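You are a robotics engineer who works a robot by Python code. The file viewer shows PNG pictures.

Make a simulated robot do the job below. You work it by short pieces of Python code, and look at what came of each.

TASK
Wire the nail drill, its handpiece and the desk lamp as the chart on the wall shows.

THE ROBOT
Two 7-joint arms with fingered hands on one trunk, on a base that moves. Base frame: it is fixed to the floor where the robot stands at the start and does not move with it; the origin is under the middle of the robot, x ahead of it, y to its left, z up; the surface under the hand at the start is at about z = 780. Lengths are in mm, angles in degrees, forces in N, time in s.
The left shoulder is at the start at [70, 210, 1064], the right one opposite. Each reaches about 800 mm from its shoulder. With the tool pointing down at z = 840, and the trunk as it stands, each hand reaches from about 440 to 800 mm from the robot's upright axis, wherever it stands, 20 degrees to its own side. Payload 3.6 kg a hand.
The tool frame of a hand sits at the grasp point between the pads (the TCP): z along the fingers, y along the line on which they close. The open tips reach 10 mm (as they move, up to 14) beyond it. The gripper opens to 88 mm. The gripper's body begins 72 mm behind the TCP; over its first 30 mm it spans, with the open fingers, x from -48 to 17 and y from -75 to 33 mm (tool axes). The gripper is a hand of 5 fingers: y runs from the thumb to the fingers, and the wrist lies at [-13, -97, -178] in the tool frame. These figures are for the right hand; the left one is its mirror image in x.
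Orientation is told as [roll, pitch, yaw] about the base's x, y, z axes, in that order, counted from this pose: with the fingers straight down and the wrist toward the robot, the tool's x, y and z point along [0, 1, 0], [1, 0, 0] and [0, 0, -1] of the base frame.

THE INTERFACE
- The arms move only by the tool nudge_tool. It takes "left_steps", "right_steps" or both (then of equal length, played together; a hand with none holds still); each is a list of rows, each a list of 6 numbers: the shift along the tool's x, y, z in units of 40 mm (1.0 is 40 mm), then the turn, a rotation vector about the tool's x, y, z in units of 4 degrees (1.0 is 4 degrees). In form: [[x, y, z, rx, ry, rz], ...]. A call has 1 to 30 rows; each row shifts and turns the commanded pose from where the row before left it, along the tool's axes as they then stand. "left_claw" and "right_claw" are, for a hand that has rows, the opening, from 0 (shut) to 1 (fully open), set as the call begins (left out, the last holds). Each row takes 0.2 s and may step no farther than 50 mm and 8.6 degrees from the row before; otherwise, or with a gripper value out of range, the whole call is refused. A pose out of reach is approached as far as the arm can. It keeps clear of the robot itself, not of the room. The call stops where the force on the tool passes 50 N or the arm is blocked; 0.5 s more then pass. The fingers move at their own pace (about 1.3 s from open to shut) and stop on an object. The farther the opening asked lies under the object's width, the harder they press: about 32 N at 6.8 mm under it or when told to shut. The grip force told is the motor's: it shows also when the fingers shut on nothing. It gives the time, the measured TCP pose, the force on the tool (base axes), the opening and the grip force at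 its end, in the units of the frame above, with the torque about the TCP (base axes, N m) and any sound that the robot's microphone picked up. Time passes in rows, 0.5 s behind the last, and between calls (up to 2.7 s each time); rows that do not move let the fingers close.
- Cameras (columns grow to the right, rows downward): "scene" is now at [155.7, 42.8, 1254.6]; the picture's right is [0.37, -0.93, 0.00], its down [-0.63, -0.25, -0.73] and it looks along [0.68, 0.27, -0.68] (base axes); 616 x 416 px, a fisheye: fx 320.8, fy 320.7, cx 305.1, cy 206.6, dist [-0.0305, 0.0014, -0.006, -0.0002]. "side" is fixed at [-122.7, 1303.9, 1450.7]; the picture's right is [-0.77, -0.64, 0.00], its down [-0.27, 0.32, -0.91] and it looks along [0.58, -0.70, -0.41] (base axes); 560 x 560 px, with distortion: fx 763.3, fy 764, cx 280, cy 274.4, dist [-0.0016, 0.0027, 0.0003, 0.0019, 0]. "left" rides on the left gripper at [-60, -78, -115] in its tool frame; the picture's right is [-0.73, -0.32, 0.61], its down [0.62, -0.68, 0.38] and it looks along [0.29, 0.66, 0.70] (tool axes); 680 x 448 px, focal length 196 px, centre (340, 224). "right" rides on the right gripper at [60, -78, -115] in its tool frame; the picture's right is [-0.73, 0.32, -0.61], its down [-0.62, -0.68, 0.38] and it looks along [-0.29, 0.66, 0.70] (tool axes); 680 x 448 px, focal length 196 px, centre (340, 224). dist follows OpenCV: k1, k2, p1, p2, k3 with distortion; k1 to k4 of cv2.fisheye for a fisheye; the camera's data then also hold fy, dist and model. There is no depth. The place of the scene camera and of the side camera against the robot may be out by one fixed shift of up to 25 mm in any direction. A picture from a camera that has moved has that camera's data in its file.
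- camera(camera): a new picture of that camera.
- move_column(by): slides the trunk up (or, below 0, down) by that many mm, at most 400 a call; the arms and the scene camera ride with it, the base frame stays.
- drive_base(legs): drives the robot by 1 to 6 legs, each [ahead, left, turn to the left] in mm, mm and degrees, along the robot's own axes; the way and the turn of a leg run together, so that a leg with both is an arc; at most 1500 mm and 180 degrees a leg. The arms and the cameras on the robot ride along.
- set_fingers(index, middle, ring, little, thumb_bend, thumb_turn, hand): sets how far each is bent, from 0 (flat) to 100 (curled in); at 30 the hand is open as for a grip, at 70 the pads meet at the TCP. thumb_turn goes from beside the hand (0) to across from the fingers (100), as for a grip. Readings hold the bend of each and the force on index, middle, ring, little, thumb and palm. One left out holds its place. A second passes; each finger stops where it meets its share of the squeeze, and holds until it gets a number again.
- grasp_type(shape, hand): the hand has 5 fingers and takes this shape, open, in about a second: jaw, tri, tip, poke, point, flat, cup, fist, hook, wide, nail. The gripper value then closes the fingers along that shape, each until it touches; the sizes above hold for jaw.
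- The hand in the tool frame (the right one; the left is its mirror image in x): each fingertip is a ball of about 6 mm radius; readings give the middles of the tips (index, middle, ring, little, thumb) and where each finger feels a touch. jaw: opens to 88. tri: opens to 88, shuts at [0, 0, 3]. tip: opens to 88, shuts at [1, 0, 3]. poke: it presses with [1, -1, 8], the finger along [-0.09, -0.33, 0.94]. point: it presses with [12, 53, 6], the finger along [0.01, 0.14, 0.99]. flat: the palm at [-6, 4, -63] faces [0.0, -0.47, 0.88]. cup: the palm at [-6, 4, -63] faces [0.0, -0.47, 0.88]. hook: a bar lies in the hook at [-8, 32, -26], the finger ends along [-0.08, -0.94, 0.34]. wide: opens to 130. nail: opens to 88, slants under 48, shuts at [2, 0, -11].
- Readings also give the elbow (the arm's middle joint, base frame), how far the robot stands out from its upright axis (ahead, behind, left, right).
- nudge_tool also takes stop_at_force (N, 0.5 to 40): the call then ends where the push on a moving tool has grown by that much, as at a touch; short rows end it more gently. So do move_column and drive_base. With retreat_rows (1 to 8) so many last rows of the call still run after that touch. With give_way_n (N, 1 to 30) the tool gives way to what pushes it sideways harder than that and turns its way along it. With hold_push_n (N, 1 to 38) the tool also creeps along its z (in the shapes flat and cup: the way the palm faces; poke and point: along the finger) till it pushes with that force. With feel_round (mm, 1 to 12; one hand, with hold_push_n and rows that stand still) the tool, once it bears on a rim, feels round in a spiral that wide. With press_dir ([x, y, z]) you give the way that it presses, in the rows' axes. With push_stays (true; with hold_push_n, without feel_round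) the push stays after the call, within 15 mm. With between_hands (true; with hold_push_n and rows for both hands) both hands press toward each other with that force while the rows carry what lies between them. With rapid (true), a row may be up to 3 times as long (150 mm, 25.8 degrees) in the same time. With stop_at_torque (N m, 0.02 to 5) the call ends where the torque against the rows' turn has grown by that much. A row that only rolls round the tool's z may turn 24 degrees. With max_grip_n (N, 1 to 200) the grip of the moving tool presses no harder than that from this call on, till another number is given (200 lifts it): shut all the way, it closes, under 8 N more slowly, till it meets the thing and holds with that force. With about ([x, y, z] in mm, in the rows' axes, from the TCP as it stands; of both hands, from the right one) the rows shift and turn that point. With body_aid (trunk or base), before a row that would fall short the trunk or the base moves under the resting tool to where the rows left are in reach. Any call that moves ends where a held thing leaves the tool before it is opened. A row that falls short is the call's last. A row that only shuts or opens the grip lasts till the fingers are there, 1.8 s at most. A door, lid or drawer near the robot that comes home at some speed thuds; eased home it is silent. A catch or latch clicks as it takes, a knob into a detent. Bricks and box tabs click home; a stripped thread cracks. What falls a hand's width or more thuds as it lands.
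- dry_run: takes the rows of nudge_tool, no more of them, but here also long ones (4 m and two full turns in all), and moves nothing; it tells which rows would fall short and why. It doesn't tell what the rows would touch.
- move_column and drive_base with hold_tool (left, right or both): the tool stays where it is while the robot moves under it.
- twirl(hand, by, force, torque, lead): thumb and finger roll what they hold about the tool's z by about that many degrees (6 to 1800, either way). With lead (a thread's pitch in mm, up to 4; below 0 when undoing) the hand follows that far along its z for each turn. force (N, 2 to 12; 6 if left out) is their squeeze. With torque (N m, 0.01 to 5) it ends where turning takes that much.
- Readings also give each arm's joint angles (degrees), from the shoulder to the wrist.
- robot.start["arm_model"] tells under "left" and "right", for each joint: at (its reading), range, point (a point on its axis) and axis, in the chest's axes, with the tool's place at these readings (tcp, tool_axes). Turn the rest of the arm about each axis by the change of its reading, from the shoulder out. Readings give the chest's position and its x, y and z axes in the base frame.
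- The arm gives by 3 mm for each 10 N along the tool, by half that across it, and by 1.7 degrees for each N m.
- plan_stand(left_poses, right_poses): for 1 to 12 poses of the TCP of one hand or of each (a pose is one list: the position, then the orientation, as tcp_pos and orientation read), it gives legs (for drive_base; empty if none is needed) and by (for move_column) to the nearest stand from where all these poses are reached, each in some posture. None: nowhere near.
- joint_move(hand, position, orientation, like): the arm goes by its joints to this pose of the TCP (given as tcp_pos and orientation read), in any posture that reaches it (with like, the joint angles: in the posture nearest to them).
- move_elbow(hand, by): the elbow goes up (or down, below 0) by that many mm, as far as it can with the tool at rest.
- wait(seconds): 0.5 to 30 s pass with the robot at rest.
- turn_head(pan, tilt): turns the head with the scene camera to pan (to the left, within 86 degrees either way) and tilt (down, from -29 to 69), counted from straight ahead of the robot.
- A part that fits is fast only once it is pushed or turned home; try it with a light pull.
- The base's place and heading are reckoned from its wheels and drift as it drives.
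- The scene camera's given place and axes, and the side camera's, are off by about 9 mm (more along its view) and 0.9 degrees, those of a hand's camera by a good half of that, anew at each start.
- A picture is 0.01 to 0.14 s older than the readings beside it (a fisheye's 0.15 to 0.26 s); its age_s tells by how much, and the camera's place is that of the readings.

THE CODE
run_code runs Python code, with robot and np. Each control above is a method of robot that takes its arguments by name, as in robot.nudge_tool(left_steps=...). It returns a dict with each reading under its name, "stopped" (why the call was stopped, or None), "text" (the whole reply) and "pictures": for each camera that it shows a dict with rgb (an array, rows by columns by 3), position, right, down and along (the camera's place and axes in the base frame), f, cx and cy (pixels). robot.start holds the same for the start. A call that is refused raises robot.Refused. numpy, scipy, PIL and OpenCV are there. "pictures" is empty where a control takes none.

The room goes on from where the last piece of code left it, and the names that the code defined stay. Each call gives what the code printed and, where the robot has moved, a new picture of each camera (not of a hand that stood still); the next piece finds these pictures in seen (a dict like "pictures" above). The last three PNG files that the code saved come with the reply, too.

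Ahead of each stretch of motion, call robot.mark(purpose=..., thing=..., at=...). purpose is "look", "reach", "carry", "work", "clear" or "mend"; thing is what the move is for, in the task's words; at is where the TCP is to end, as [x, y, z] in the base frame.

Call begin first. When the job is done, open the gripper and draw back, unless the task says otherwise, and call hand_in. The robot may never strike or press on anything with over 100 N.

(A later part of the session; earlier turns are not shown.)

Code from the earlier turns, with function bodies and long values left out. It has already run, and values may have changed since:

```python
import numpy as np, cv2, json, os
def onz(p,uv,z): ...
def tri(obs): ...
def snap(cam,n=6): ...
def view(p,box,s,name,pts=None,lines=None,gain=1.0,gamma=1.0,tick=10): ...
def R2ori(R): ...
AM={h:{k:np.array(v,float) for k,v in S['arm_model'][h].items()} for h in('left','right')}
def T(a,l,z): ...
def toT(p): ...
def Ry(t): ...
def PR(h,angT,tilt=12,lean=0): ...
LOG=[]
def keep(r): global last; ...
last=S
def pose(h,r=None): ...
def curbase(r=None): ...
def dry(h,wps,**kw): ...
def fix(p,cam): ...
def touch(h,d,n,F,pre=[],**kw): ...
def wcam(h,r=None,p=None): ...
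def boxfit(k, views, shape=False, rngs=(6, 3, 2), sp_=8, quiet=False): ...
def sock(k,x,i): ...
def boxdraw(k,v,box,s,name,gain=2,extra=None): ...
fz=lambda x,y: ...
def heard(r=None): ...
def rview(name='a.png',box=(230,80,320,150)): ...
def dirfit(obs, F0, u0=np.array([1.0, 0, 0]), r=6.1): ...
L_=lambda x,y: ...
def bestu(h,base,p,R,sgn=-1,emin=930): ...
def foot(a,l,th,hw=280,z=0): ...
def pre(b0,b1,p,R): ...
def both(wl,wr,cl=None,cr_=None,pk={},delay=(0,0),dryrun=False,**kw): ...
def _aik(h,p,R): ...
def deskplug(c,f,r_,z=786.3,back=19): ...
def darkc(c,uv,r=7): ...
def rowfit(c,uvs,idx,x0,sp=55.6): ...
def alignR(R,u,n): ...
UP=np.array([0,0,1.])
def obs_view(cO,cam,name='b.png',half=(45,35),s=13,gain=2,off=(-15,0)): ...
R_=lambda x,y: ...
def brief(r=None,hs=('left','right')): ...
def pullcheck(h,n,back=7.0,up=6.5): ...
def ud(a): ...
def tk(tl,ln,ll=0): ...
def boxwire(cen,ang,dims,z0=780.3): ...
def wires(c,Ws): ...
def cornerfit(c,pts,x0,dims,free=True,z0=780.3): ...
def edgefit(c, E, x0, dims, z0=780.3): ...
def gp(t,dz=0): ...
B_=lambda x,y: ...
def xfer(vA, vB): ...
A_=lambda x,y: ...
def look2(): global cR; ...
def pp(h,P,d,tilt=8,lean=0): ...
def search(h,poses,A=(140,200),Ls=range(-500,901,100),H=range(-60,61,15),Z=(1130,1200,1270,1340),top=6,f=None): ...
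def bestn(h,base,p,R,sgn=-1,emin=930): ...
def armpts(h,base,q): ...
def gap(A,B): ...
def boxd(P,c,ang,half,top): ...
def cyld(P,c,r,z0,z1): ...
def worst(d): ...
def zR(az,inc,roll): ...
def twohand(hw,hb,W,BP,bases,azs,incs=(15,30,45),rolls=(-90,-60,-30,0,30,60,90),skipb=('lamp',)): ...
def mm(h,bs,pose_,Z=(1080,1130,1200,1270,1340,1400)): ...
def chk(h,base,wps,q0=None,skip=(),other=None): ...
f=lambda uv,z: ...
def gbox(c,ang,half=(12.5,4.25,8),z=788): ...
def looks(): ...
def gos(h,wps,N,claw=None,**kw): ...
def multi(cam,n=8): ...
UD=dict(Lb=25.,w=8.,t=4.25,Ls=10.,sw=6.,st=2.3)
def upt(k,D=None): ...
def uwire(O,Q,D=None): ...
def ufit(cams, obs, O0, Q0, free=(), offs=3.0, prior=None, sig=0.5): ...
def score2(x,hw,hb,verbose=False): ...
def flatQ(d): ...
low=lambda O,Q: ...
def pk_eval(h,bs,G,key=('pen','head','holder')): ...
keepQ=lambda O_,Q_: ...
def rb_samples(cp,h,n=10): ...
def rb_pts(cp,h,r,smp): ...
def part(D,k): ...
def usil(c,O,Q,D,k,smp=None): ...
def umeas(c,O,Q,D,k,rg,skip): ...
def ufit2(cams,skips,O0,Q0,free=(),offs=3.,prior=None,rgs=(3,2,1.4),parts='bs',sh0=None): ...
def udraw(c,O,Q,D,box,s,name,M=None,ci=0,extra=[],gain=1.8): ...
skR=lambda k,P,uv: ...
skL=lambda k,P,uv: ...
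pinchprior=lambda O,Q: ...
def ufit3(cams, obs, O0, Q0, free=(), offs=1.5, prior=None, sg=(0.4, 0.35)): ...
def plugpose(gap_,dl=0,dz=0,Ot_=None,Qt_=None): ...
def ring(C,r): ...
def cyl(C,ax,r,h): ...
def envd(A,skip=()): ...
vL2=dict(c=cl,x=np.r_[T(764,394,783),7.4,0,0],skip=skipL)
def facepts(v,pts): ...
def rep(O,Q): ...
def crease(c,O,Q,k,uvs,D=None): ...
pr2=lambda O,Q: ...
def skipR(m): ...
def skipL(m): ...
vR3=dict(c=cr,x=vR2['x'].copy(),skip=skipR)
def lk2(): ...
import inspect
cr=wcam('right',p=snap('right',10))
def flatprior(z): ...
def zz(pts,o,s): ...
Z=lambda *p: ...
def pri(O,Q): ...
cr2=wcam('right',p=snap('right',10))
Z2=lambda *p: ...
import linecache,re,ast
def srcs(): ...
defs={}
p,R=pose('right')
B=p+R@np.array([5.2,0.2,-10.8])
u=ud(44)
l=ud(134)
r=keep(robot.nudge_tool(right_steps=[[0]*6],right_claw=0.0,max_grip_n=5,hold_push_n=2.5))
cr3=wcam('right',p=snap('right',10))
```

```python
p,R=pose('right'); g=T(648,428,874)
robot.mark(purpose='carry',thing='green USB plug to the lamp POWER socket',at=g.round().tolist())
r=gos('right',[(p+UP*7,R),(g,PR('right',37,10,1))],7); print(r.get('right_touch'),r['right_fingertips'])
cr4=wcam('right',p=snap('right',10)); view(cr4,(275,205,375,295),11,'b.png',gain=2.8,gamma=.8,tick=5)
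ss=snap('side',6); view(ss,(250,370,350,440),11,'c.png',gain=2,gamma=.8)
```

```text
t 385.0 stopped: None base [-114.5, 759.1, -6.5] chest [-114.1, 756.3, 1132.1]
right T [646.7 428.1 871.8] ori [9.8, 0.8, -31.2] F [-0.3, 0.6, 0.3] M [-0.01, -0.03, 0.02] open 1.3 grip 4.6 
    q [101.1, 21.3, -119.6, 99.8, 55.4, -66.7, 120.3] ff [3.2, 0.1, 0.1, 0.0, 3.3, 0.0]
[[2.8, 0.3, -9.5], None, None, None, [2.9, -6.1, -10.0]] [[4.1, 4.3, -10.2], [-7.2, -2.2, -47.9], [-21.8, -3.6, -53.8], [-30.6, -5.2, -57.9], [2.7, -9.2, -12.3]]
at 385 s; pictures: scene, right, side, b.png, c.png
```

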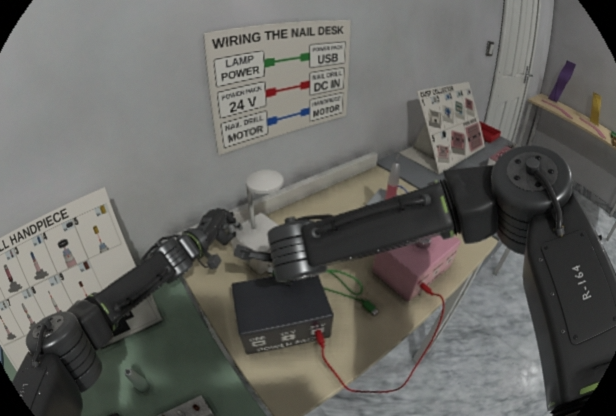

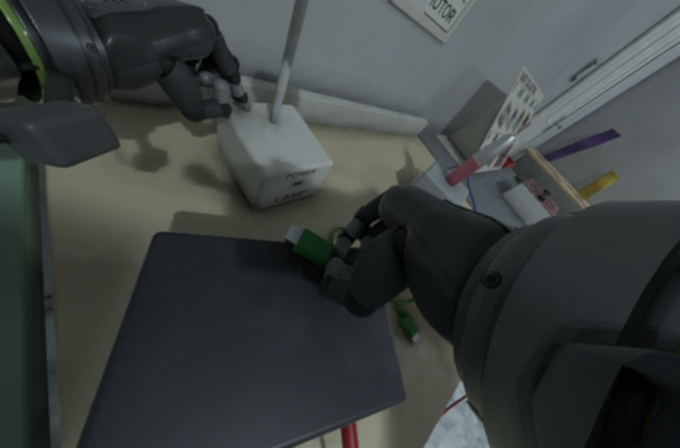

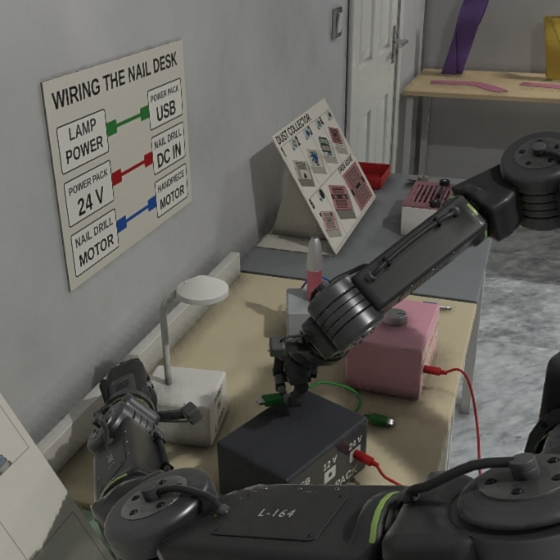

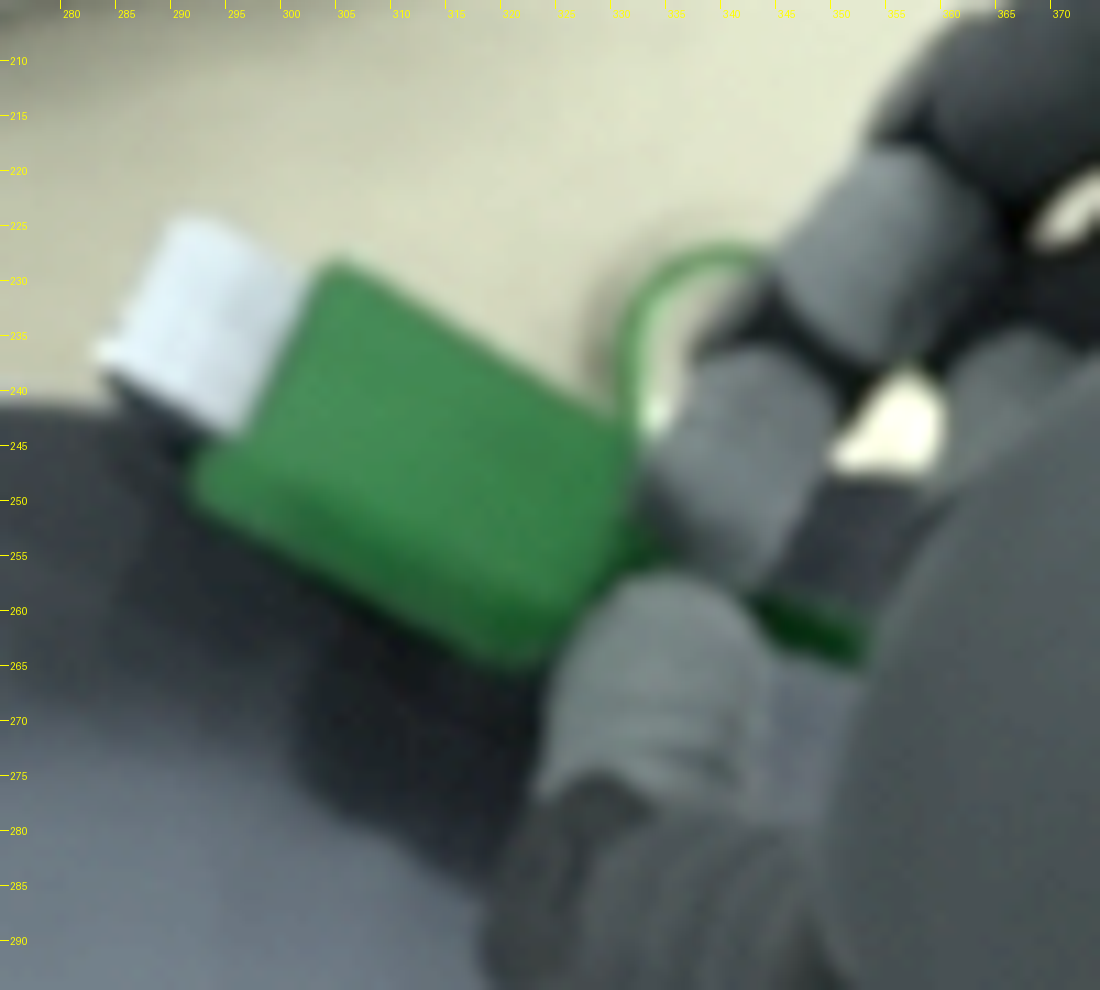

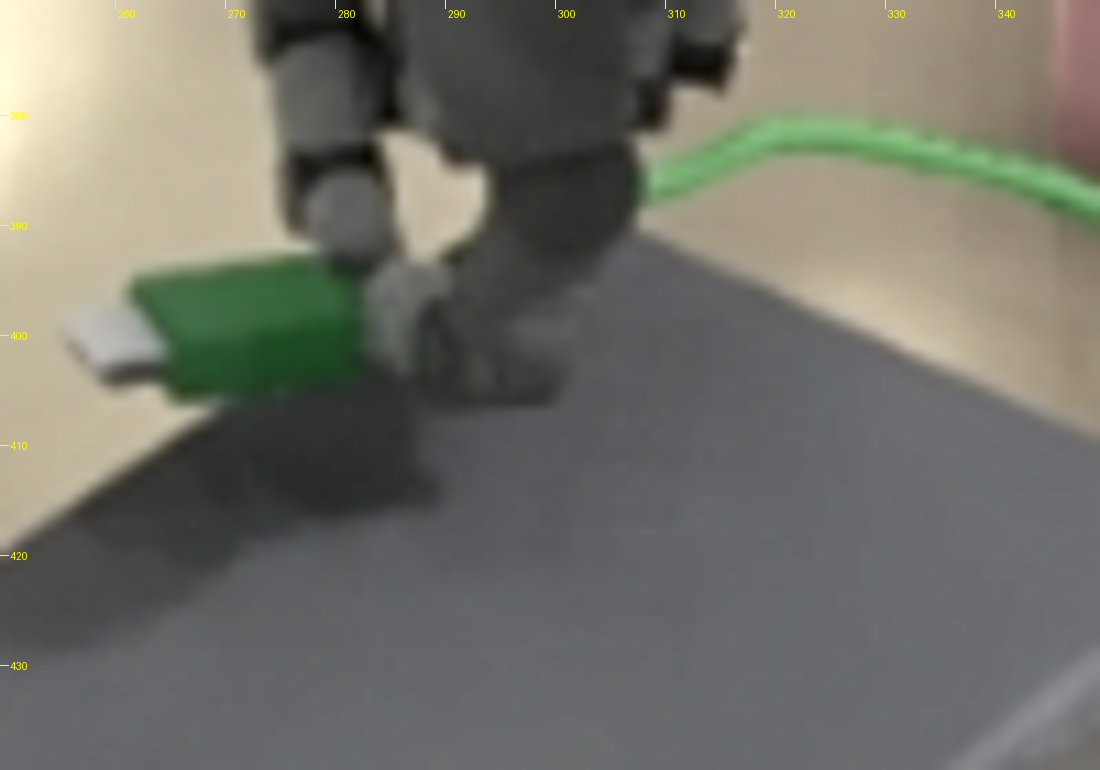

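```python
p,R=pose('right')
Zs=lambda *q:zz(q,(250,370),11)
sf=fix(ss) if len(inspect.signature(fix).parameters)==1 else None
```

```text
(p, cam)
at 385 s; pictures: none, as the robot has not moved
```

```python
sf=fix(ss,'side')
o4=[(0,'s',(1,1,1),Z2((118,335),(172,230))),(0,'s',(0,-1,1),Z2((215,220),(300,275))),(0,'s',(0,1,-1),Z2((112,398),(185,443))),
(0,'b',(0,-1,1),Z2((360,265),(605,412))),(0,'b',(0,1,-1),Z2((215,525),(470,655))),(0,'b',(1,1,1),Z2((312,280),(250,420))),
(1,'b',(0,-1,1),Zs((145,276),(300,255))),(1,'b',(0,1,-1),Zs((180,402),(350,378))),(1,'s',(0,1,-1),Zs((112,386),(158,381))),(1,'s',(0,-1,1),Zs((75,312),(130,303))),(1,'b',(2,1,1),Zs((168,360),(170,395)))]
O0=p+R@np.array([35.5,-2.5,-5]); Q0=flatQ(39)
O4,Q4,D4,sh=ufit3([cr4,sf],o4,O0,Q0,offs=15,prior=lambda O,Q:[((R.T@(O-Q[:,0]*30.5-p))[2]+9.0)/1.0])
Ot=R.T@(O4-p); Qt=R.T@Q4; print(Ot.round(1),Qt.round(2),'relief mid',(Ot-Qt[:,0]*30.5).round(1))
udraw(cr4,O4,Q4,UD,(275,205,375,295),11,'a.png',gain=2.5); udraw(sf,O4+sh[1],Q4,UD,(250,370,350,440),11,'b.png',gain=2)
g,Rg=plugpose(8); print(toT(g).round(1),R2ori(Rg).round(1),R2ori(PR('right',7,10,0)).round(1))
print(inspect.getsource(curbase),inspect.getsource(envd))
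```

```text
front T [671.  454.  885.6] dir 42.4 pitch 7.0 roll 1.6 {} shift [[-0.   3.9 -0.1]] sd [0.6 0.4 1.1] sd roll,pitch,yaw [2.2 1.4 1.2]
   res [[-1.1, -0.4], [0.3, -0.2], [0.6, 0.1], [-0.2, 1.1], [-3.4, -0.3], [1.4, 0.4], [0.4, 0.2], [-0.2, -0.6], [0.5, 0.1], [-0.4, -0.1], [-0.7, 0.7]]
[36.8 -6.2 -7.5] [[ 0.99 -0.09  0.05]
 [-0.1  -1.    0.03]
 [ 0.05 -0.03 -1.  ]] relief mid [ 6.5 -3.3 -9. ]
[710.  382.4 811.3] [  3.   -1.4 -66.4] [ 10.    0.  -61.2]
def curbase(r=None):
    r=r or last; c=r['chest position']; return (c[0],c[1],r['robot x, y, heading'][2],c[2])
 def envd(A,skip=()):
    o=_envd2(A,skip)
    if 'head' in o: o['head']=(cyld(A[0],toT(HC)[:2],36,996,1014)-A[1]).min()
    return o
at 385 s; pictures: a.png, b.png
```

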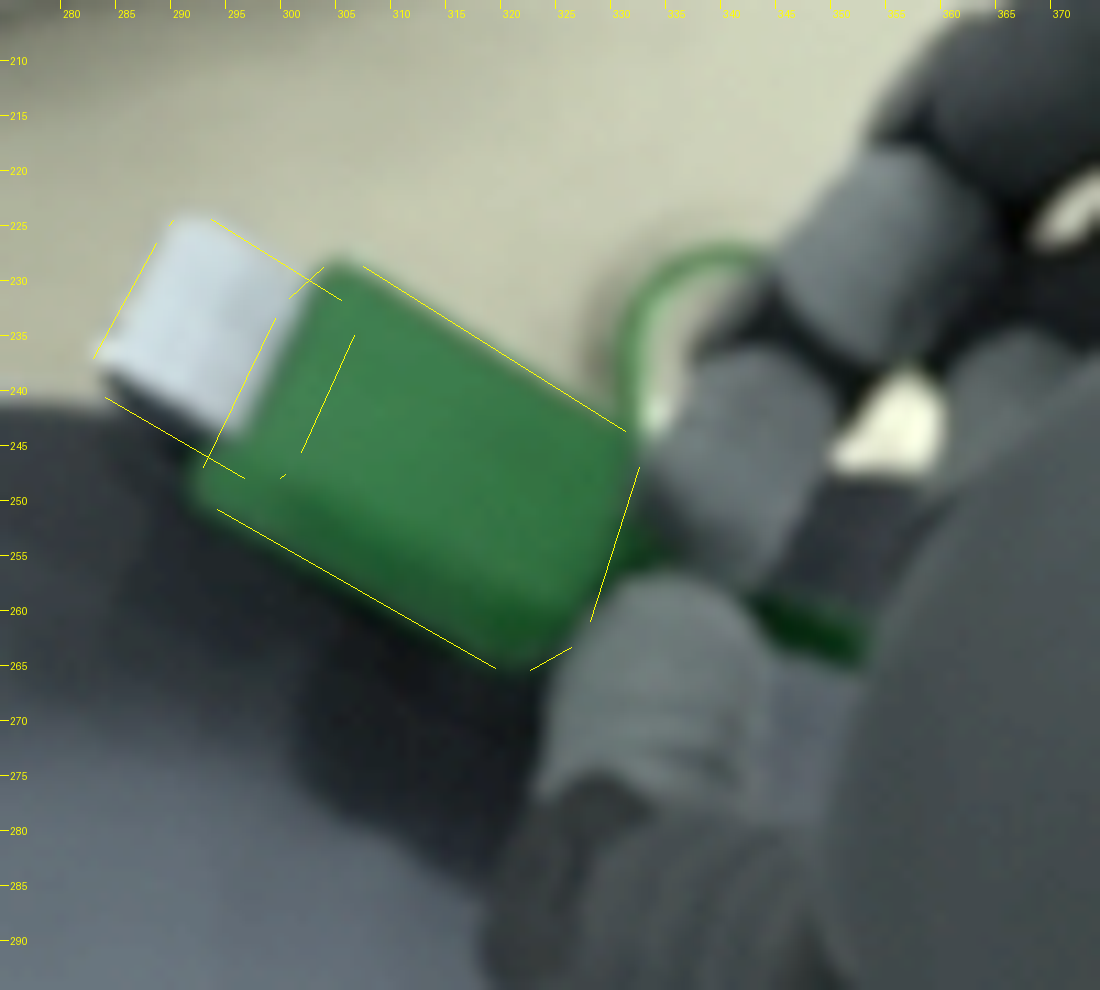

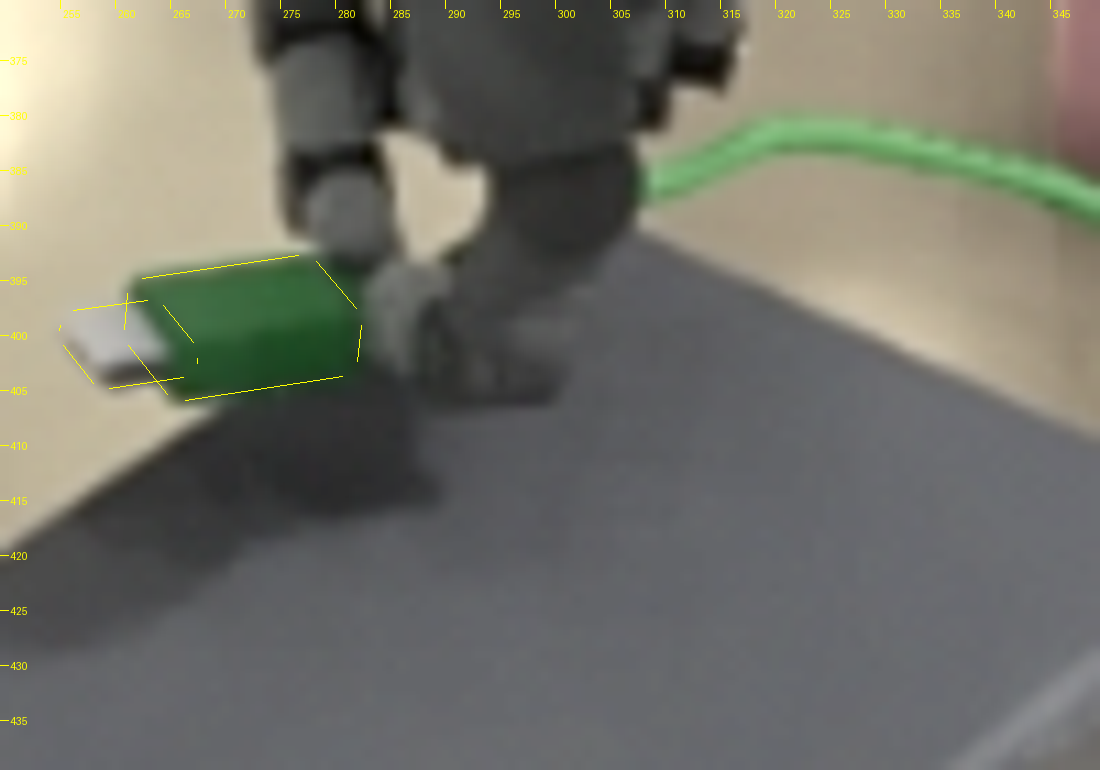

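```python
g,Rg=plugpose(7)
wps=[(T(686,403,874),PR('right',17,6,0)),(T(708,385,858),Rg),(g+UP*14,Rg),(g,Rg)]
b=curbase(); AL=armpts('left',b,np.array(last['left_joint angles']))
r=chk('right',b,[pose('right')]+wps,q0=np.array(last['right_joint angles']),other=AL)
dry('right',wps)
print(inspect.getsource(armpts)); print(defs['envd'][0])
```

```text
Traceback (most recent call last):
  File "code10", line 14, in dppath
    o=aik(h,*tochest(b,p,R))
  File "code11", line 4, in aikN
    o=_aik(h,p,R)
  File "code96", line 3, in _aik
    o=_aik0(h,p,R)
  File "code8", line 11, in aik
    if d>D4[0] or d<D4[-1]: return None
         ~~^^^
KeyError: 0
at 385 s; pictures: none, as the robot has not moved
```

```python
import types,dis
def gnames(co):
    s={i.argval for i in dis.get_instructions(co) if i.opname in('LOAD_GLOBAL','LOAD_NAME')}
    for c in co.co_consts:
        if isinstance(c,types.CodeType): s|=gnames(c)
    return s
USED={}
for n_,f_ in list(globals().items()):
    if isinstance(f_,types.FunctionType) and f_.__globals__ is globals():
        for g_ in gnames(f_.__code__): USED.setdefault(g_,[]).append(n_)
S_=srcs(); mine=set()
for k_,s_ in S_.items():
    if k_>=243:
        for nd in ast.walk(ast.parse(s_)):
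            if isinstance(nd,ast.Name) and isinstance(nd.ctx,ast.Store): mine.add(nd.id)
print({k_:USED[k_] for k_ in mine if k_ in USED})
print(S_[8])
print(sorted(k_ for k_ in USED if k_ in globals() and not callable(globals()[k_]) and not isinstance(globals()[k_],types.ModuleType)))
```

```text
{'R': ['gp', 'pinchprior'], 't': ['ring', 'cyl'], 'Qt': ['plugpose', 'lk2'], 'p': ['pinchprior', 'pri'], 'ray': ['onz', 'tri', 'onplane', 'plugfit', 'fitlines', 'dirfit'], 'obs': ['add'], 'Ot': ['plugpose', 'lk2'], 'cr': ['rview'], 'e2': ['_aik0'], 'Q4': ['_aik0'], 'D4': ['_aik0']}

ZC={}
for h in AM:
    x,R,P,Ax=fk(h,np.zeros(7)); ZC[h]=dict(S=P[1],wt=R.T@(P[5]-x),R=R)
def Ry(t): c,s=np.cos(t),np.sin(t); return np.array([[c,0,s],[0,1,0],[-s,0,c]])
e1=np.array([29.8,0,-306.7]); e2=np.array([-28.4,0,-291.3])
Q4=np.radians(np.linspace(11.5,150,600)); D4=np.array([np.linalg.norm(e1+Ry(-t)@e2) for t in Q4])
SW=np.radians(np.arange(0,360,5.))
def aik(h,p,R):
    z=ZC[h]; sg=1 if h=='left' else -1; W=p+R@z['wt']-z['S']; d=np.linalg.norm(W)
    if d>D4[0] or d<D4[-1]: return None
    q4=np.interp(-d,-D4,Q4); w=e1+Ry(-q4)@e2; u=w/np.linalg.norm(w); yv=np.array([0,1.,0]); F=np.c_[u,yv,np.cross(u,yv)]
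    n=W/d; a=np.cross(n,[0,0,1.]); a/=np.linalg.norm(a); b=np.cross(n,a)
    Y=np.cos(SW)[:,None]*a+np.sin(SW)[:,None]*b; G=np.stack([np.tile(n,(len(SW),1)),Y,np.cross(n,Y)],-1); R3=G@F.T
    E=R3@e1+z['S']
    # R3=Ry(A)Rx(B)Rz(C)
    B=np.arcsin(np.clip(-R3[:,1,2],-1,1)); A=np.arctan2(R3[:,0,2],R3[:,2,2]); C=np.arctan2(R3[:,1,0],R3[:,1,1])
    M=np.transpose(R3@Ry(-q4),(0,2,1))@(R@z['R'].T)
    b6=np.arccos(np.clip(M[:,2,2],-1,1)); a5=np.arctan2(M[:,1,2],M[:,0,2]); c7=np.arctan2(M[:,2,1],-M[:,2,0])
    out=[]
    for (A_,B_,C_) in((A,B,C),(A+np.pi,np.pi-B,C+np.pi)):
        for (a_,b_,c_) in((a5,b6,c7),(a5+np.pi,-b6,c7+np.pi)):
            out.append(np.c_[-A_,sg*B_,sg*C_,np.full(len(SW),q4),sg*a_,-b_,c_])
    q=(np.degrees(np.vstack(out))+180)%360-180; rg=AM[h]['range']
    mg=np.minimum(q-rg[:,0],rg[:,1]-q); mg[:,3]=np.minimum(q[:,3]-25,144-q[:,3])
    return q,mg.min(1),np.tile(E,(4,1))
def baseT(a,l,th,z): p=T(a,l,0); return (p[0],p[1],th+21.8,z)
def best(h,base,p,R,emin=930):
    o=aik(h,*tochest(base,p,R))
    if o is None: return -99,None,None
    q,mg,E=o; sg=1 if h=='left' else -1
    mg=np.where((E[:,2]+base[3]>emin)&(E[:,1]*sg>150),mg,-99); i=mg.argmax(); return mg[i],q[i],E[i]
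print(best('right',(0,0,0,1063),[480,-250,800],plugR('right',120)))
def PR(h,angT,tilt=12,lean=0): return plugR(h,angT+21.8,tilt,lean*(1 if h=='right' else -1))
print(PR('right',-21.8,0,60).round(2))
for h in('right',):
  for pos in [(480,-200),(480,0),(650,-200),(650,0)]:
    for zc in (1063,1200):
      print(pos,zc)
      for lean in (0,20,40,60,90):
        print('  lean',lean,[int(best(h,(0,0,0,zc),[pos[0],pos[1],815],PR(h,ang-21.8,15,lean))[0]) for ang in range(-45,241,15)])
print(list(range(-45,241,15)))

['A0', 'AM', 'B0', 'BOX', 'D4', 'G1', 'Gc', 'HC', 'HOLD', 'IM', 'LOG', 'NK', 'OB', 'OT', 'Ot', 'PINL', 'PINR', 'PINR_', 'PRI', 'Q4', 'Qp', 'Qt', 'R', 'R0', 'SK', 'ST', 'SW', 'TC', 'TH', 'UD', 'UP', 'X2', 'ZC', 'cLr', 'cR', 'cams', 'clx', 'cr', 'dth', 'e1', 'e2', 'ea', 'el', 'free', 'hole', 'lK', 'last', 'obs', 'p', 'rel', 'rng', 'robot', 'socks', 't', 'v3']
at 385 s; pictures: none, as the robot has not moved
```

```python
e1=np.array([29.8,0,-306.7]); e2=np.array([-28.4,0,-291.3])
Q4=np.radians(np.linspace(11.5,150,600)); D4=np.array([np.linalg.norm(e1+Ry(-t_)@e2) for t_ in Q4])
print([ (k_,l_) for k_,s_ in S_.items() if k_<243 for l_ in s_.split('\n') if re.search(r'(^|[; ,])(e2|Q4|D4|e1)\s*=[^=]',l_)])
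g,Rg=plugpose(7)
wps=[(T(686,403,874),PR('right',17,6,0)),(T(708,385,858),Rg),(g+UP*14,Rg),(g,Rg)]
b=curbase(); AL=armpts('left',b,np.array(last['left_joint angles']))
r=chk('right',b,[pose('right')]+wps,q0=np.array(last['right_joint angles']),other=AL)
dry('right',wps)
```

```text
[(8, 'e1=np.array([29.8,0,-306.7]); e2=np.array([-28.4,0,-291.3])'), (8, 'Q4=np.radians(np.linspace(11.5,150,600)); D4=np.array([np.linalg.norm(e1+Ry(-t)@e2) for t in Q4])')]
margin 7 end q [  90   -7 -132   46   83  -74  121] {'head': (22, 0.7), 'pack': (3, 1.0), 'desk': (35, 1.0), 'other': (18, 1.0)}
8 rows: every row is in reach
right fingertips at the last pose, as now bent (base frame): [[523.0, 618.0, 823.0], [509.0, 619.0, 860.0], [495.0, 615.0, 865.0], [485.0, 612.0, 869.0], [516.0, 630.0, 824.0]]
at 385 s; pictures: scene, side
```

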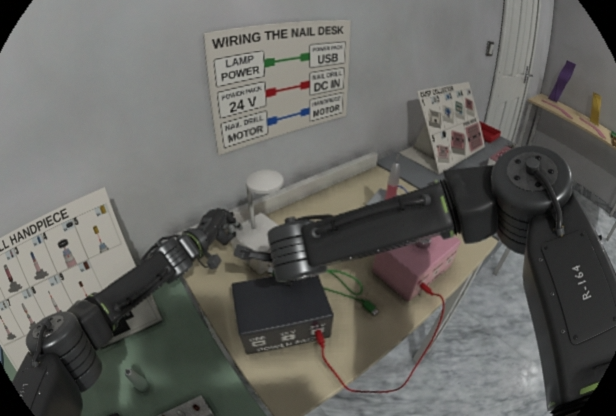

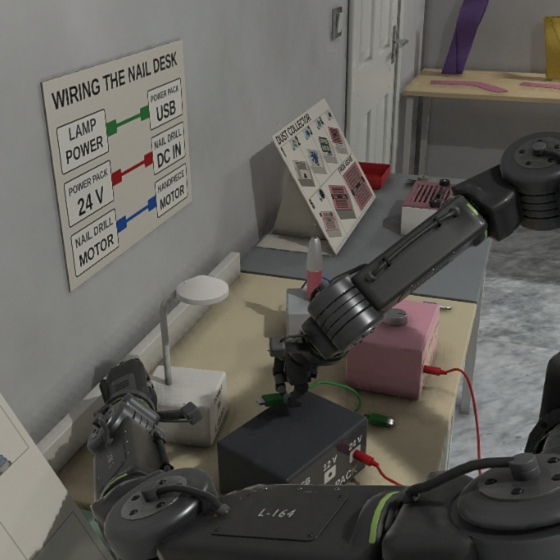

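```python
print(LOG[148]['right_joint angles'],toT(pose('right',LOG[148])[0]).round(1),LOG[148]['right_orientation'])
robot.mark(purpose='carry',thing='green USB plug to the lamp POWER socket',at=g.round().tolist())
r=gos('right',wps[:2]+[(g+UP*10,Rg)],16); print(r.get('right_touch'),r['right_fingertips'])
lk2()
```

```text
[88.1, 0.1, -121.3, 50.1, 75.0, -66.4, 117.6] [734.9 388.2 809.5] [9.5, 6.7, -59.6]
t 388.6 stopped: None base [-114.5, 759.1, -6.5] chest [-114.0, 757.9, 1132.7]
right T [711.7 383.3 821.7] ori [3.1, -1.3, -66.4] F [-0.2, 0.5, -1.4] M [0.01, -0.02, 0.03] open 1.0 grip 5.3 
    q [87.8, -2.2, -119.9, 49.9, 70.8, -79.9, 120.9] ff [3.2, 0.0, 0.0, 0.0, 3.3, 0.0]
[[4.5, 0.1, -8.6], None, None, None, [2.1, -6.4, -9.6]] [[4.1, 4.3, -10.2], [-7.2, -2.2, -47.9], [-21.8, -3.6, -53.8], [-30.6, -5.2, -57.9], [2.7, -9.2, -12.3]]
at 389 s; pictures: scene, right, side, a.png, b.png
```

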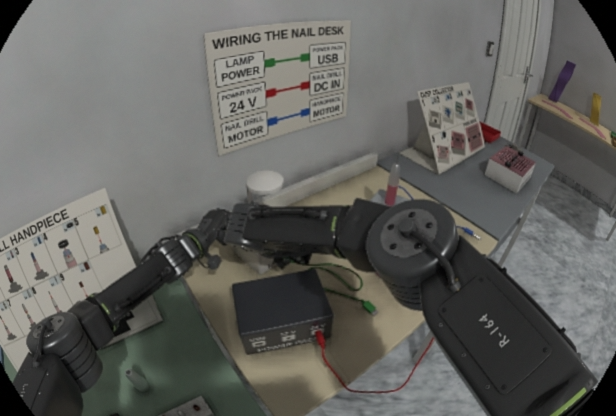

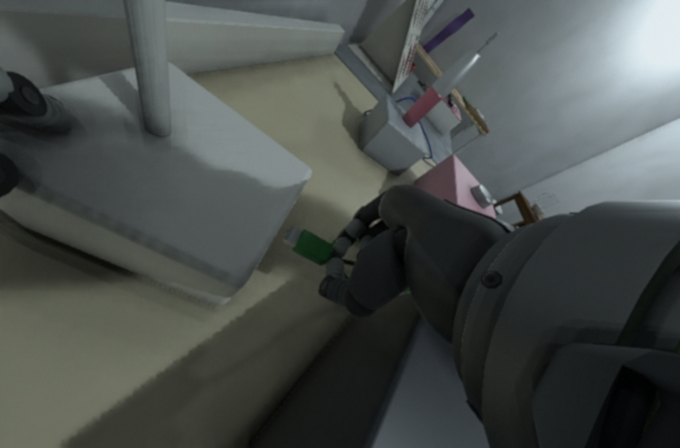

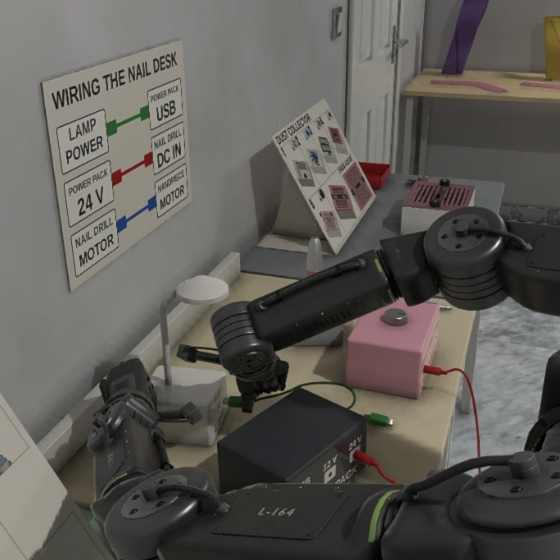

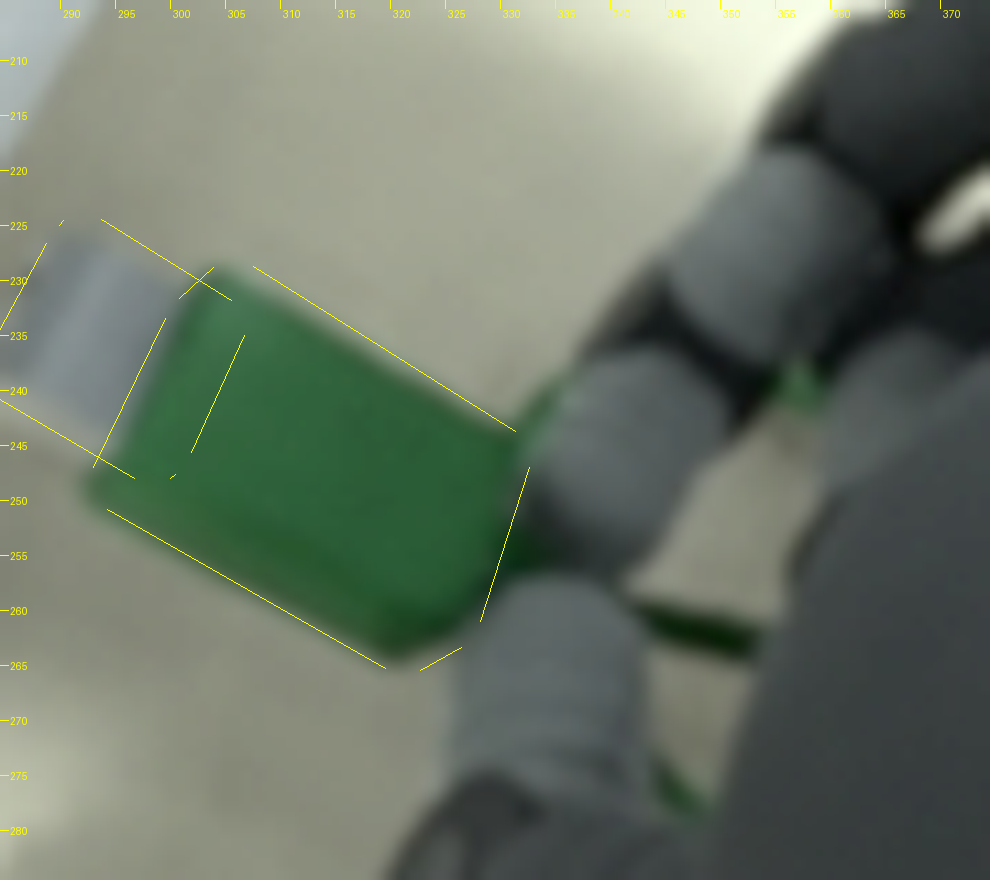

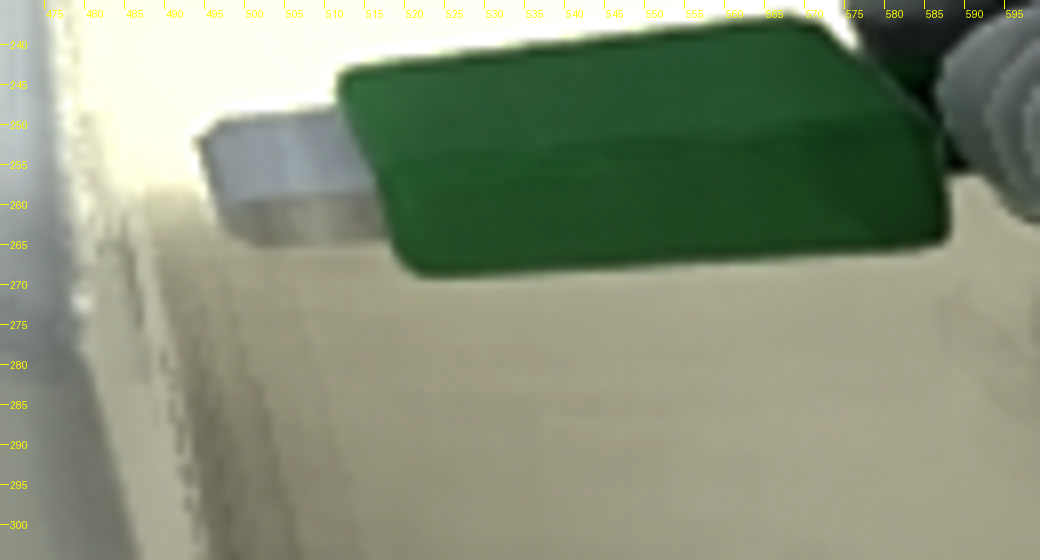

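```python
cr=wcam('right',p=snap('right',12)); cl=wcam('left',p=snap('left',20))
vR5=dict(c=cr,x=vR3['x'].copy(),skip=lambda m:(m[1][0]<80 and m[1][1]<205) or (120<m[1][0]<175 and m[1][1]<140) or (280<m[1][0]<300 and 222<m[1][1]<250))
vL5=dict(c=cl,x=vL2['x'].copy(),skip=skipL)
print(toT(vR3['x'][:3]),vR3['x'][3:],toT(vL2['x'][:3]),vL2['x'][3:])
boxfit('L',[vR5,vL5],rngs=(5,3,2,1.5))
boxdraw('L',vR5,(0,40,380,320),2.8,'a.png',gain=1.6); boxdraw('L',vL5,(290,190,640,420),3,'b.png',gain=1.5)
view(cr,(275,215,345,275),15,'c.png',gain=2.2,gamma=1.0,tick=5)
```

```text
[763.34 391.85 780.08] [ 7.27 -0.33 -0.34] [764.89 395.77 784.59] [7.53 0.03 0.06]
 view 0 n 55 [763.36 391.23 779.91] [7.23 0.29 0.17] sd [0.3  0.26 0.34 0.21]
 view 1 n 47 [762.58 395.48 782.38] [ 7.35 -0.14  0.11] sd [0.22 0.29 0.33 0.17]
at 389 s; pictures: a.png, b.png, c.png
```

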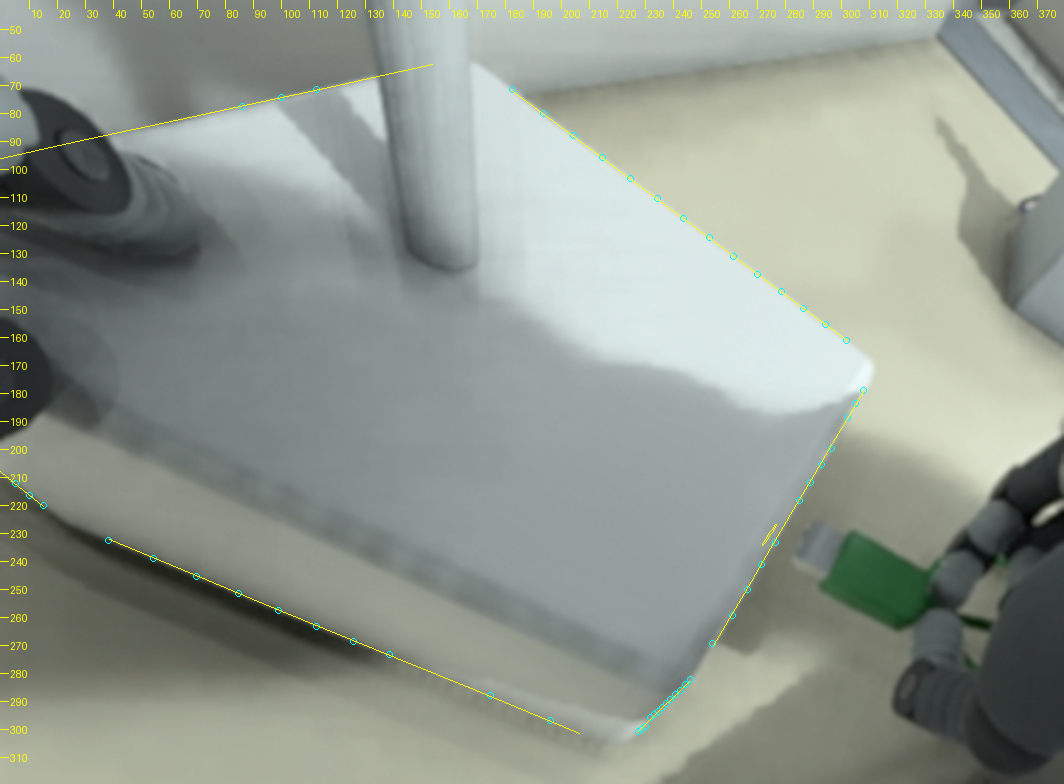

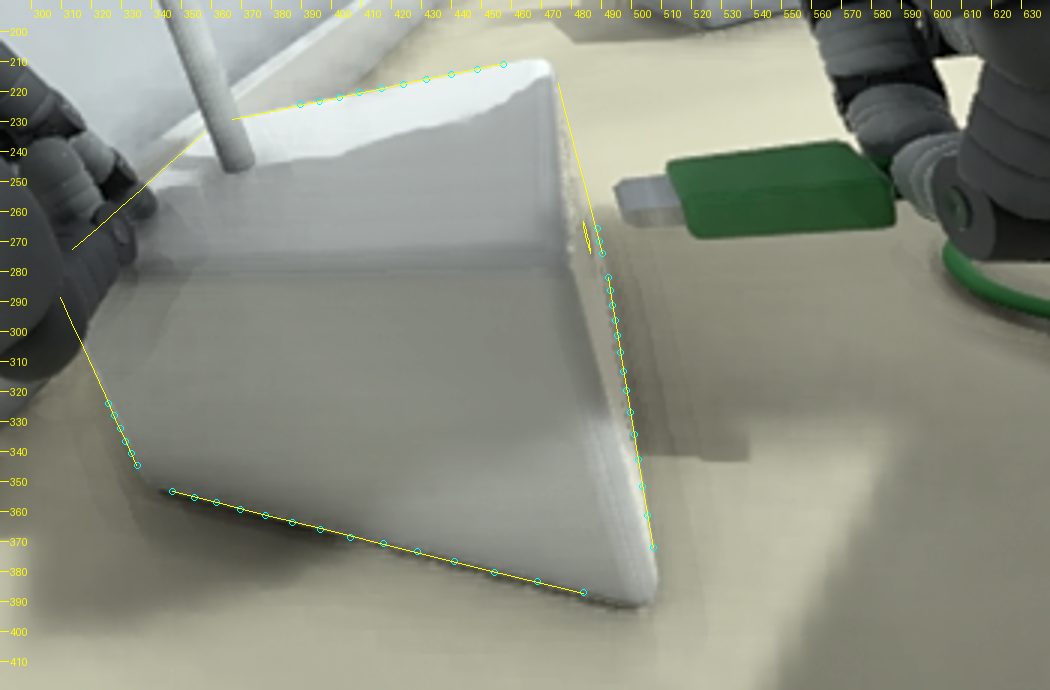

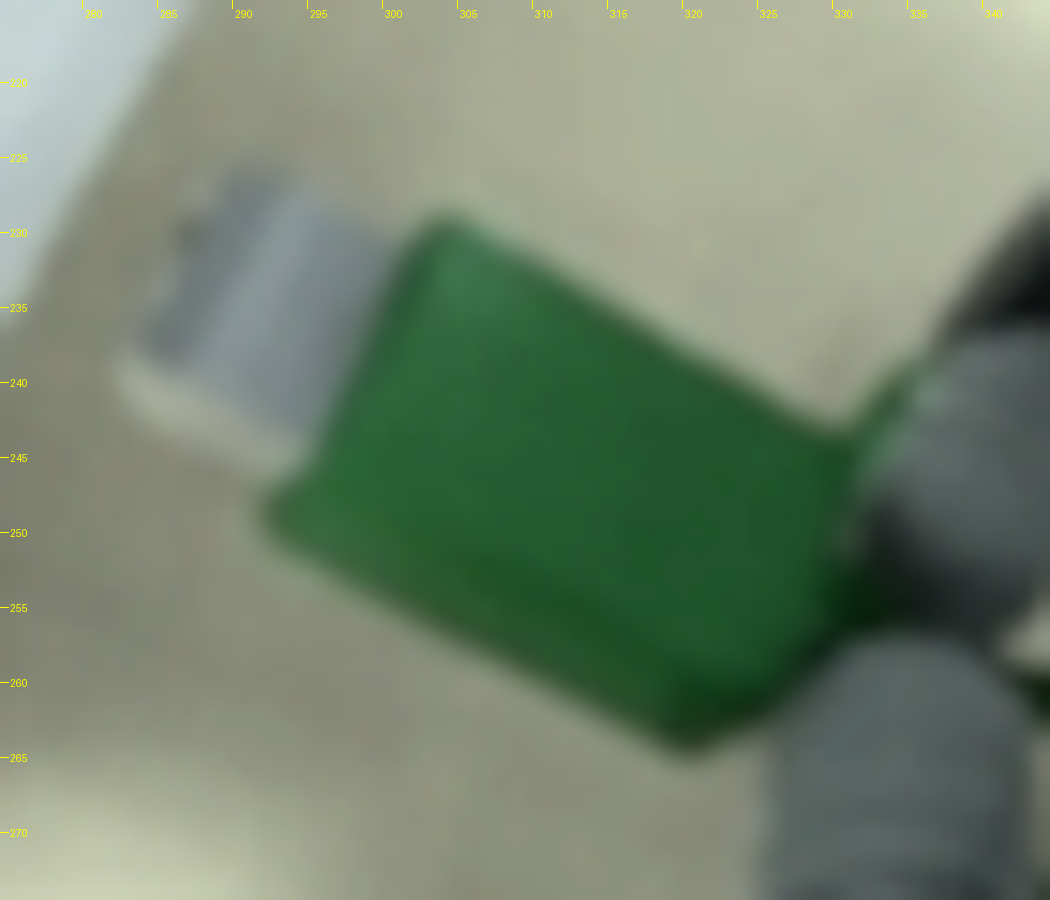

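```python
SK,NK=sock('L',vR5['x'],0); NK[2]=0; NK/=np.linalg.norm(NK); lK=np.cross(UP,NK); print(toT(SK))
clx=xfer(vR5,vL5); p,R=pose('right')
Za=lambda *q:zz(q,(275,215),15); Zb=lambda *q:zz(q,(470,235),8)
oR=[(0,'s',(0,-1,1),Za((300,182),(385,232))),(0,'s',(0,1,-1),Za((150,425),(245,478))),(0,'s',(1,1,1),Za((135,335),(215,190))),(0,'b',(0,-1,1),Za((490,228),(790,415))),(0,'b',(0,1,-1),Za((300,562),(650,745))),(0,'b',(1,1,1),Za((390,285),(320,440)))]
oL=[(1,'b',(0,-1,1),Zb((360,69),(770,14))),(1,'b',(0,1,-1),Zb((440,279),(920,246))),(1,'b',(1,1,1),Zb((345,110),(368,160))),(1,'b',(2,1,1),Zb((385,215),(392,245))),(1,'b',(1,-1,1),Zb((835,35),(905,95))),(1,'b',(2,-1,1),Zb((945,160),(950,215))),
(1,'s',(0,-1,1),Zb((230,118),(330,105))),(1,'s',(0,1,-1),Zb((265,247),(375,242))),(1,'s',(1,1,1),Zb((200,150),(211,188)))]
pr2=lambda O,Q:np.r_[crease(clx,O,Q,'b',Zb((400,165),(850,118)))/.8,crease(clx,O,Q,'s',Zb((230,200),(370,190)))/.6,crease(cr,O,Q,'s',Za((160,362),(280,430)))/.6]
Op,Qq,Dp,sh=ufit3([cr,clx],oR+oL,p+R@Ot,R@Qt,free=('w','t','Lb','Ls','sw','st'),offs=0.4,sg=(.4,.5),prior=pr2); rep(Op,Qq); print(pr2(Op,Qq).round(1))
print('old',end=' '); rep(p+R@Ot,R@Qt); print((R.T@(Op-p)).round(1),(R.T@Qq).round(3))
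udraw(cr,Op,Qq,Dp,(275,215,345,275),15,'a.png'); udraw(clx,Op+sh[1],Qq,Dp,(470,225,600,295),8,'b.png')
```

```text
[763.4  390.99 820.42]
front T [748.1 390.3 828.6] dir 8.4 pitch -1.0 roll 1.3 {'w': 8.0, 't': 4.54, 'Lb': 24.78, 'Ls': 8.87, 'sw': 6.59, 'st': 2.31} shift [[-0.1 -0.  -0. ]] sd [0.2 0.3 0.5] sd roll,pitch,yaw [1.8 0.7 0.8]
   res [[-0.3, -0.4], [-0.3, -0.5], [0.3, -0.4], [0.5, -1.0], [0.1, 0.7], [0.1, 0.1], [-0.3, 0.7], [-0.8, -0.1], [-0.1, 0.0], [-0.1, -0.3], [0.4, 0.2], [1.1, -0.3], [0.1, 0.5], [0.6, -0.2], [-0.2, -0.2]]
tip: gap 6.1 left 1.4 up 8.0 | yaw 1.1 pitch -1.0 roll 1.3
[ 0.1  0.7  0.1 -0.5  0.9  0.7]
old tip: gap 6.2 left 1.9 up 10.6 | yaw 0.1 pitch 0.1 roll 0.1
[36.8 -5.7 -5. ] [[ 0.99 -0.11  0.07]
 [-0.12 -0.99  0.04]
 [ 0.07 -0.05 -1.  ]]
at 389 s; pictures: a.png, b.png
```

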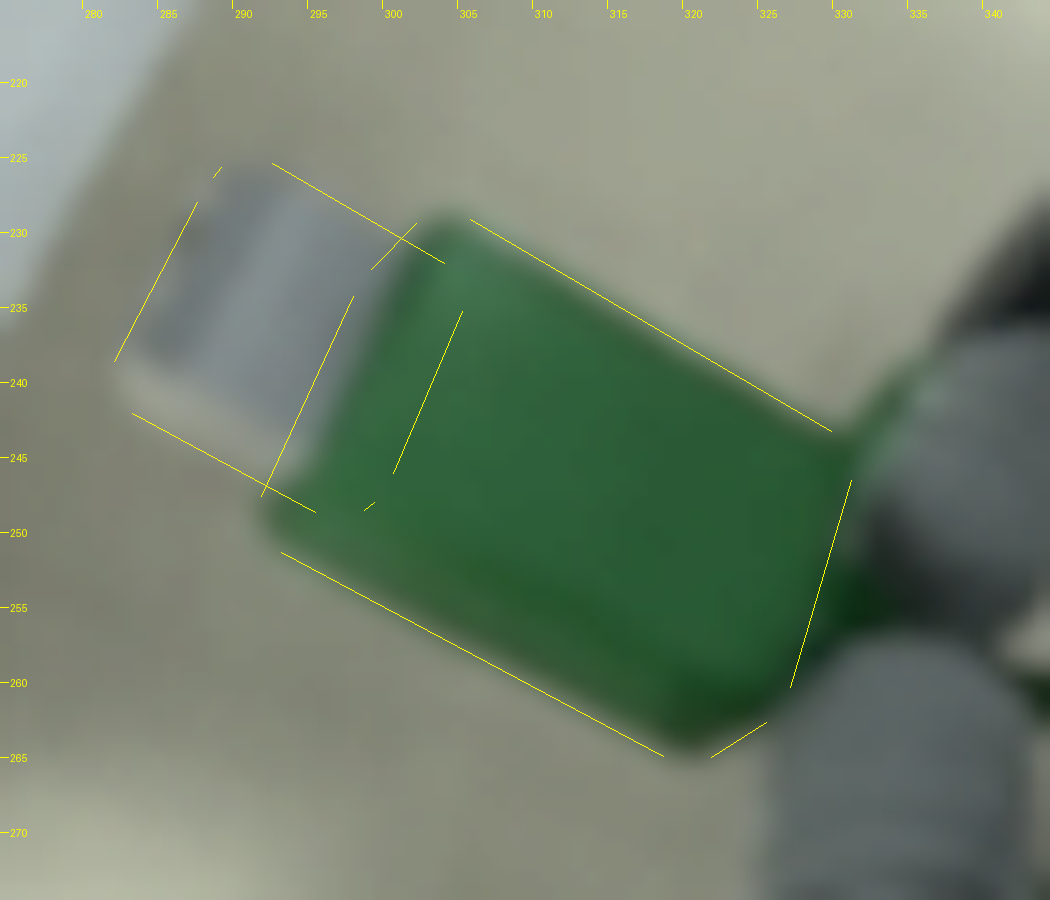

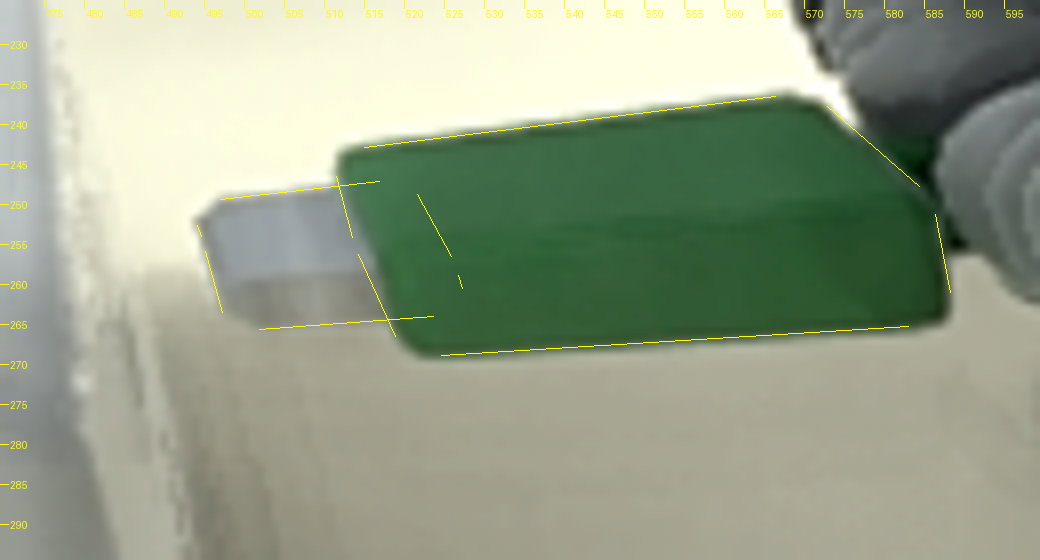

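```python
Ot=R.T@(Op-p); Qt=R.T@Qq; UD.update(Ls=9.05)
G=plugpose(3); G2=plugpose(-12); print(toT(G[0]).round(1),R2ori(G[1]).round(1))
dry('right',[G,G2]); 
for g_ in (G,G2): print(bestn('right',curbase(),*g_))
print(AM['right']['range'])
```

```text
[715.1 383.  812.9] [  4.3  -2.5 -67.6]
3 rows: every row is in reach
right fingertips at the last pose, as now bent (base frame): [[540.0, 626.0, 824.0], [524.0, 628.0, 861.0], [510.0, 625.0, 866.0], [500.0, 622.0, 869.0], [532.0, 639.0, 825.0]]
(np.float64(6.885825080530452), array([  89.77,   -7.33, -132.28,   45.24,   81.78,  -74.11,  122.69]), array([ 428.74,  438.46, 1111.44]))
(np.float64(-99.0), array([  92.5 ,  -24.4 , -178.97,   34.26,  133.6 ,  -60.  ,  111.75]), array([ 441.48,  506.79, 1115.11]))
[[ -66.  170.]
 [ -23.  147.]
 [-147.  147.]
 [   2.  144.]
 [-164.  164.]
 [ -81.   81.]
 [-172.  172.]]
at 389 s; pictures: scene, side
```

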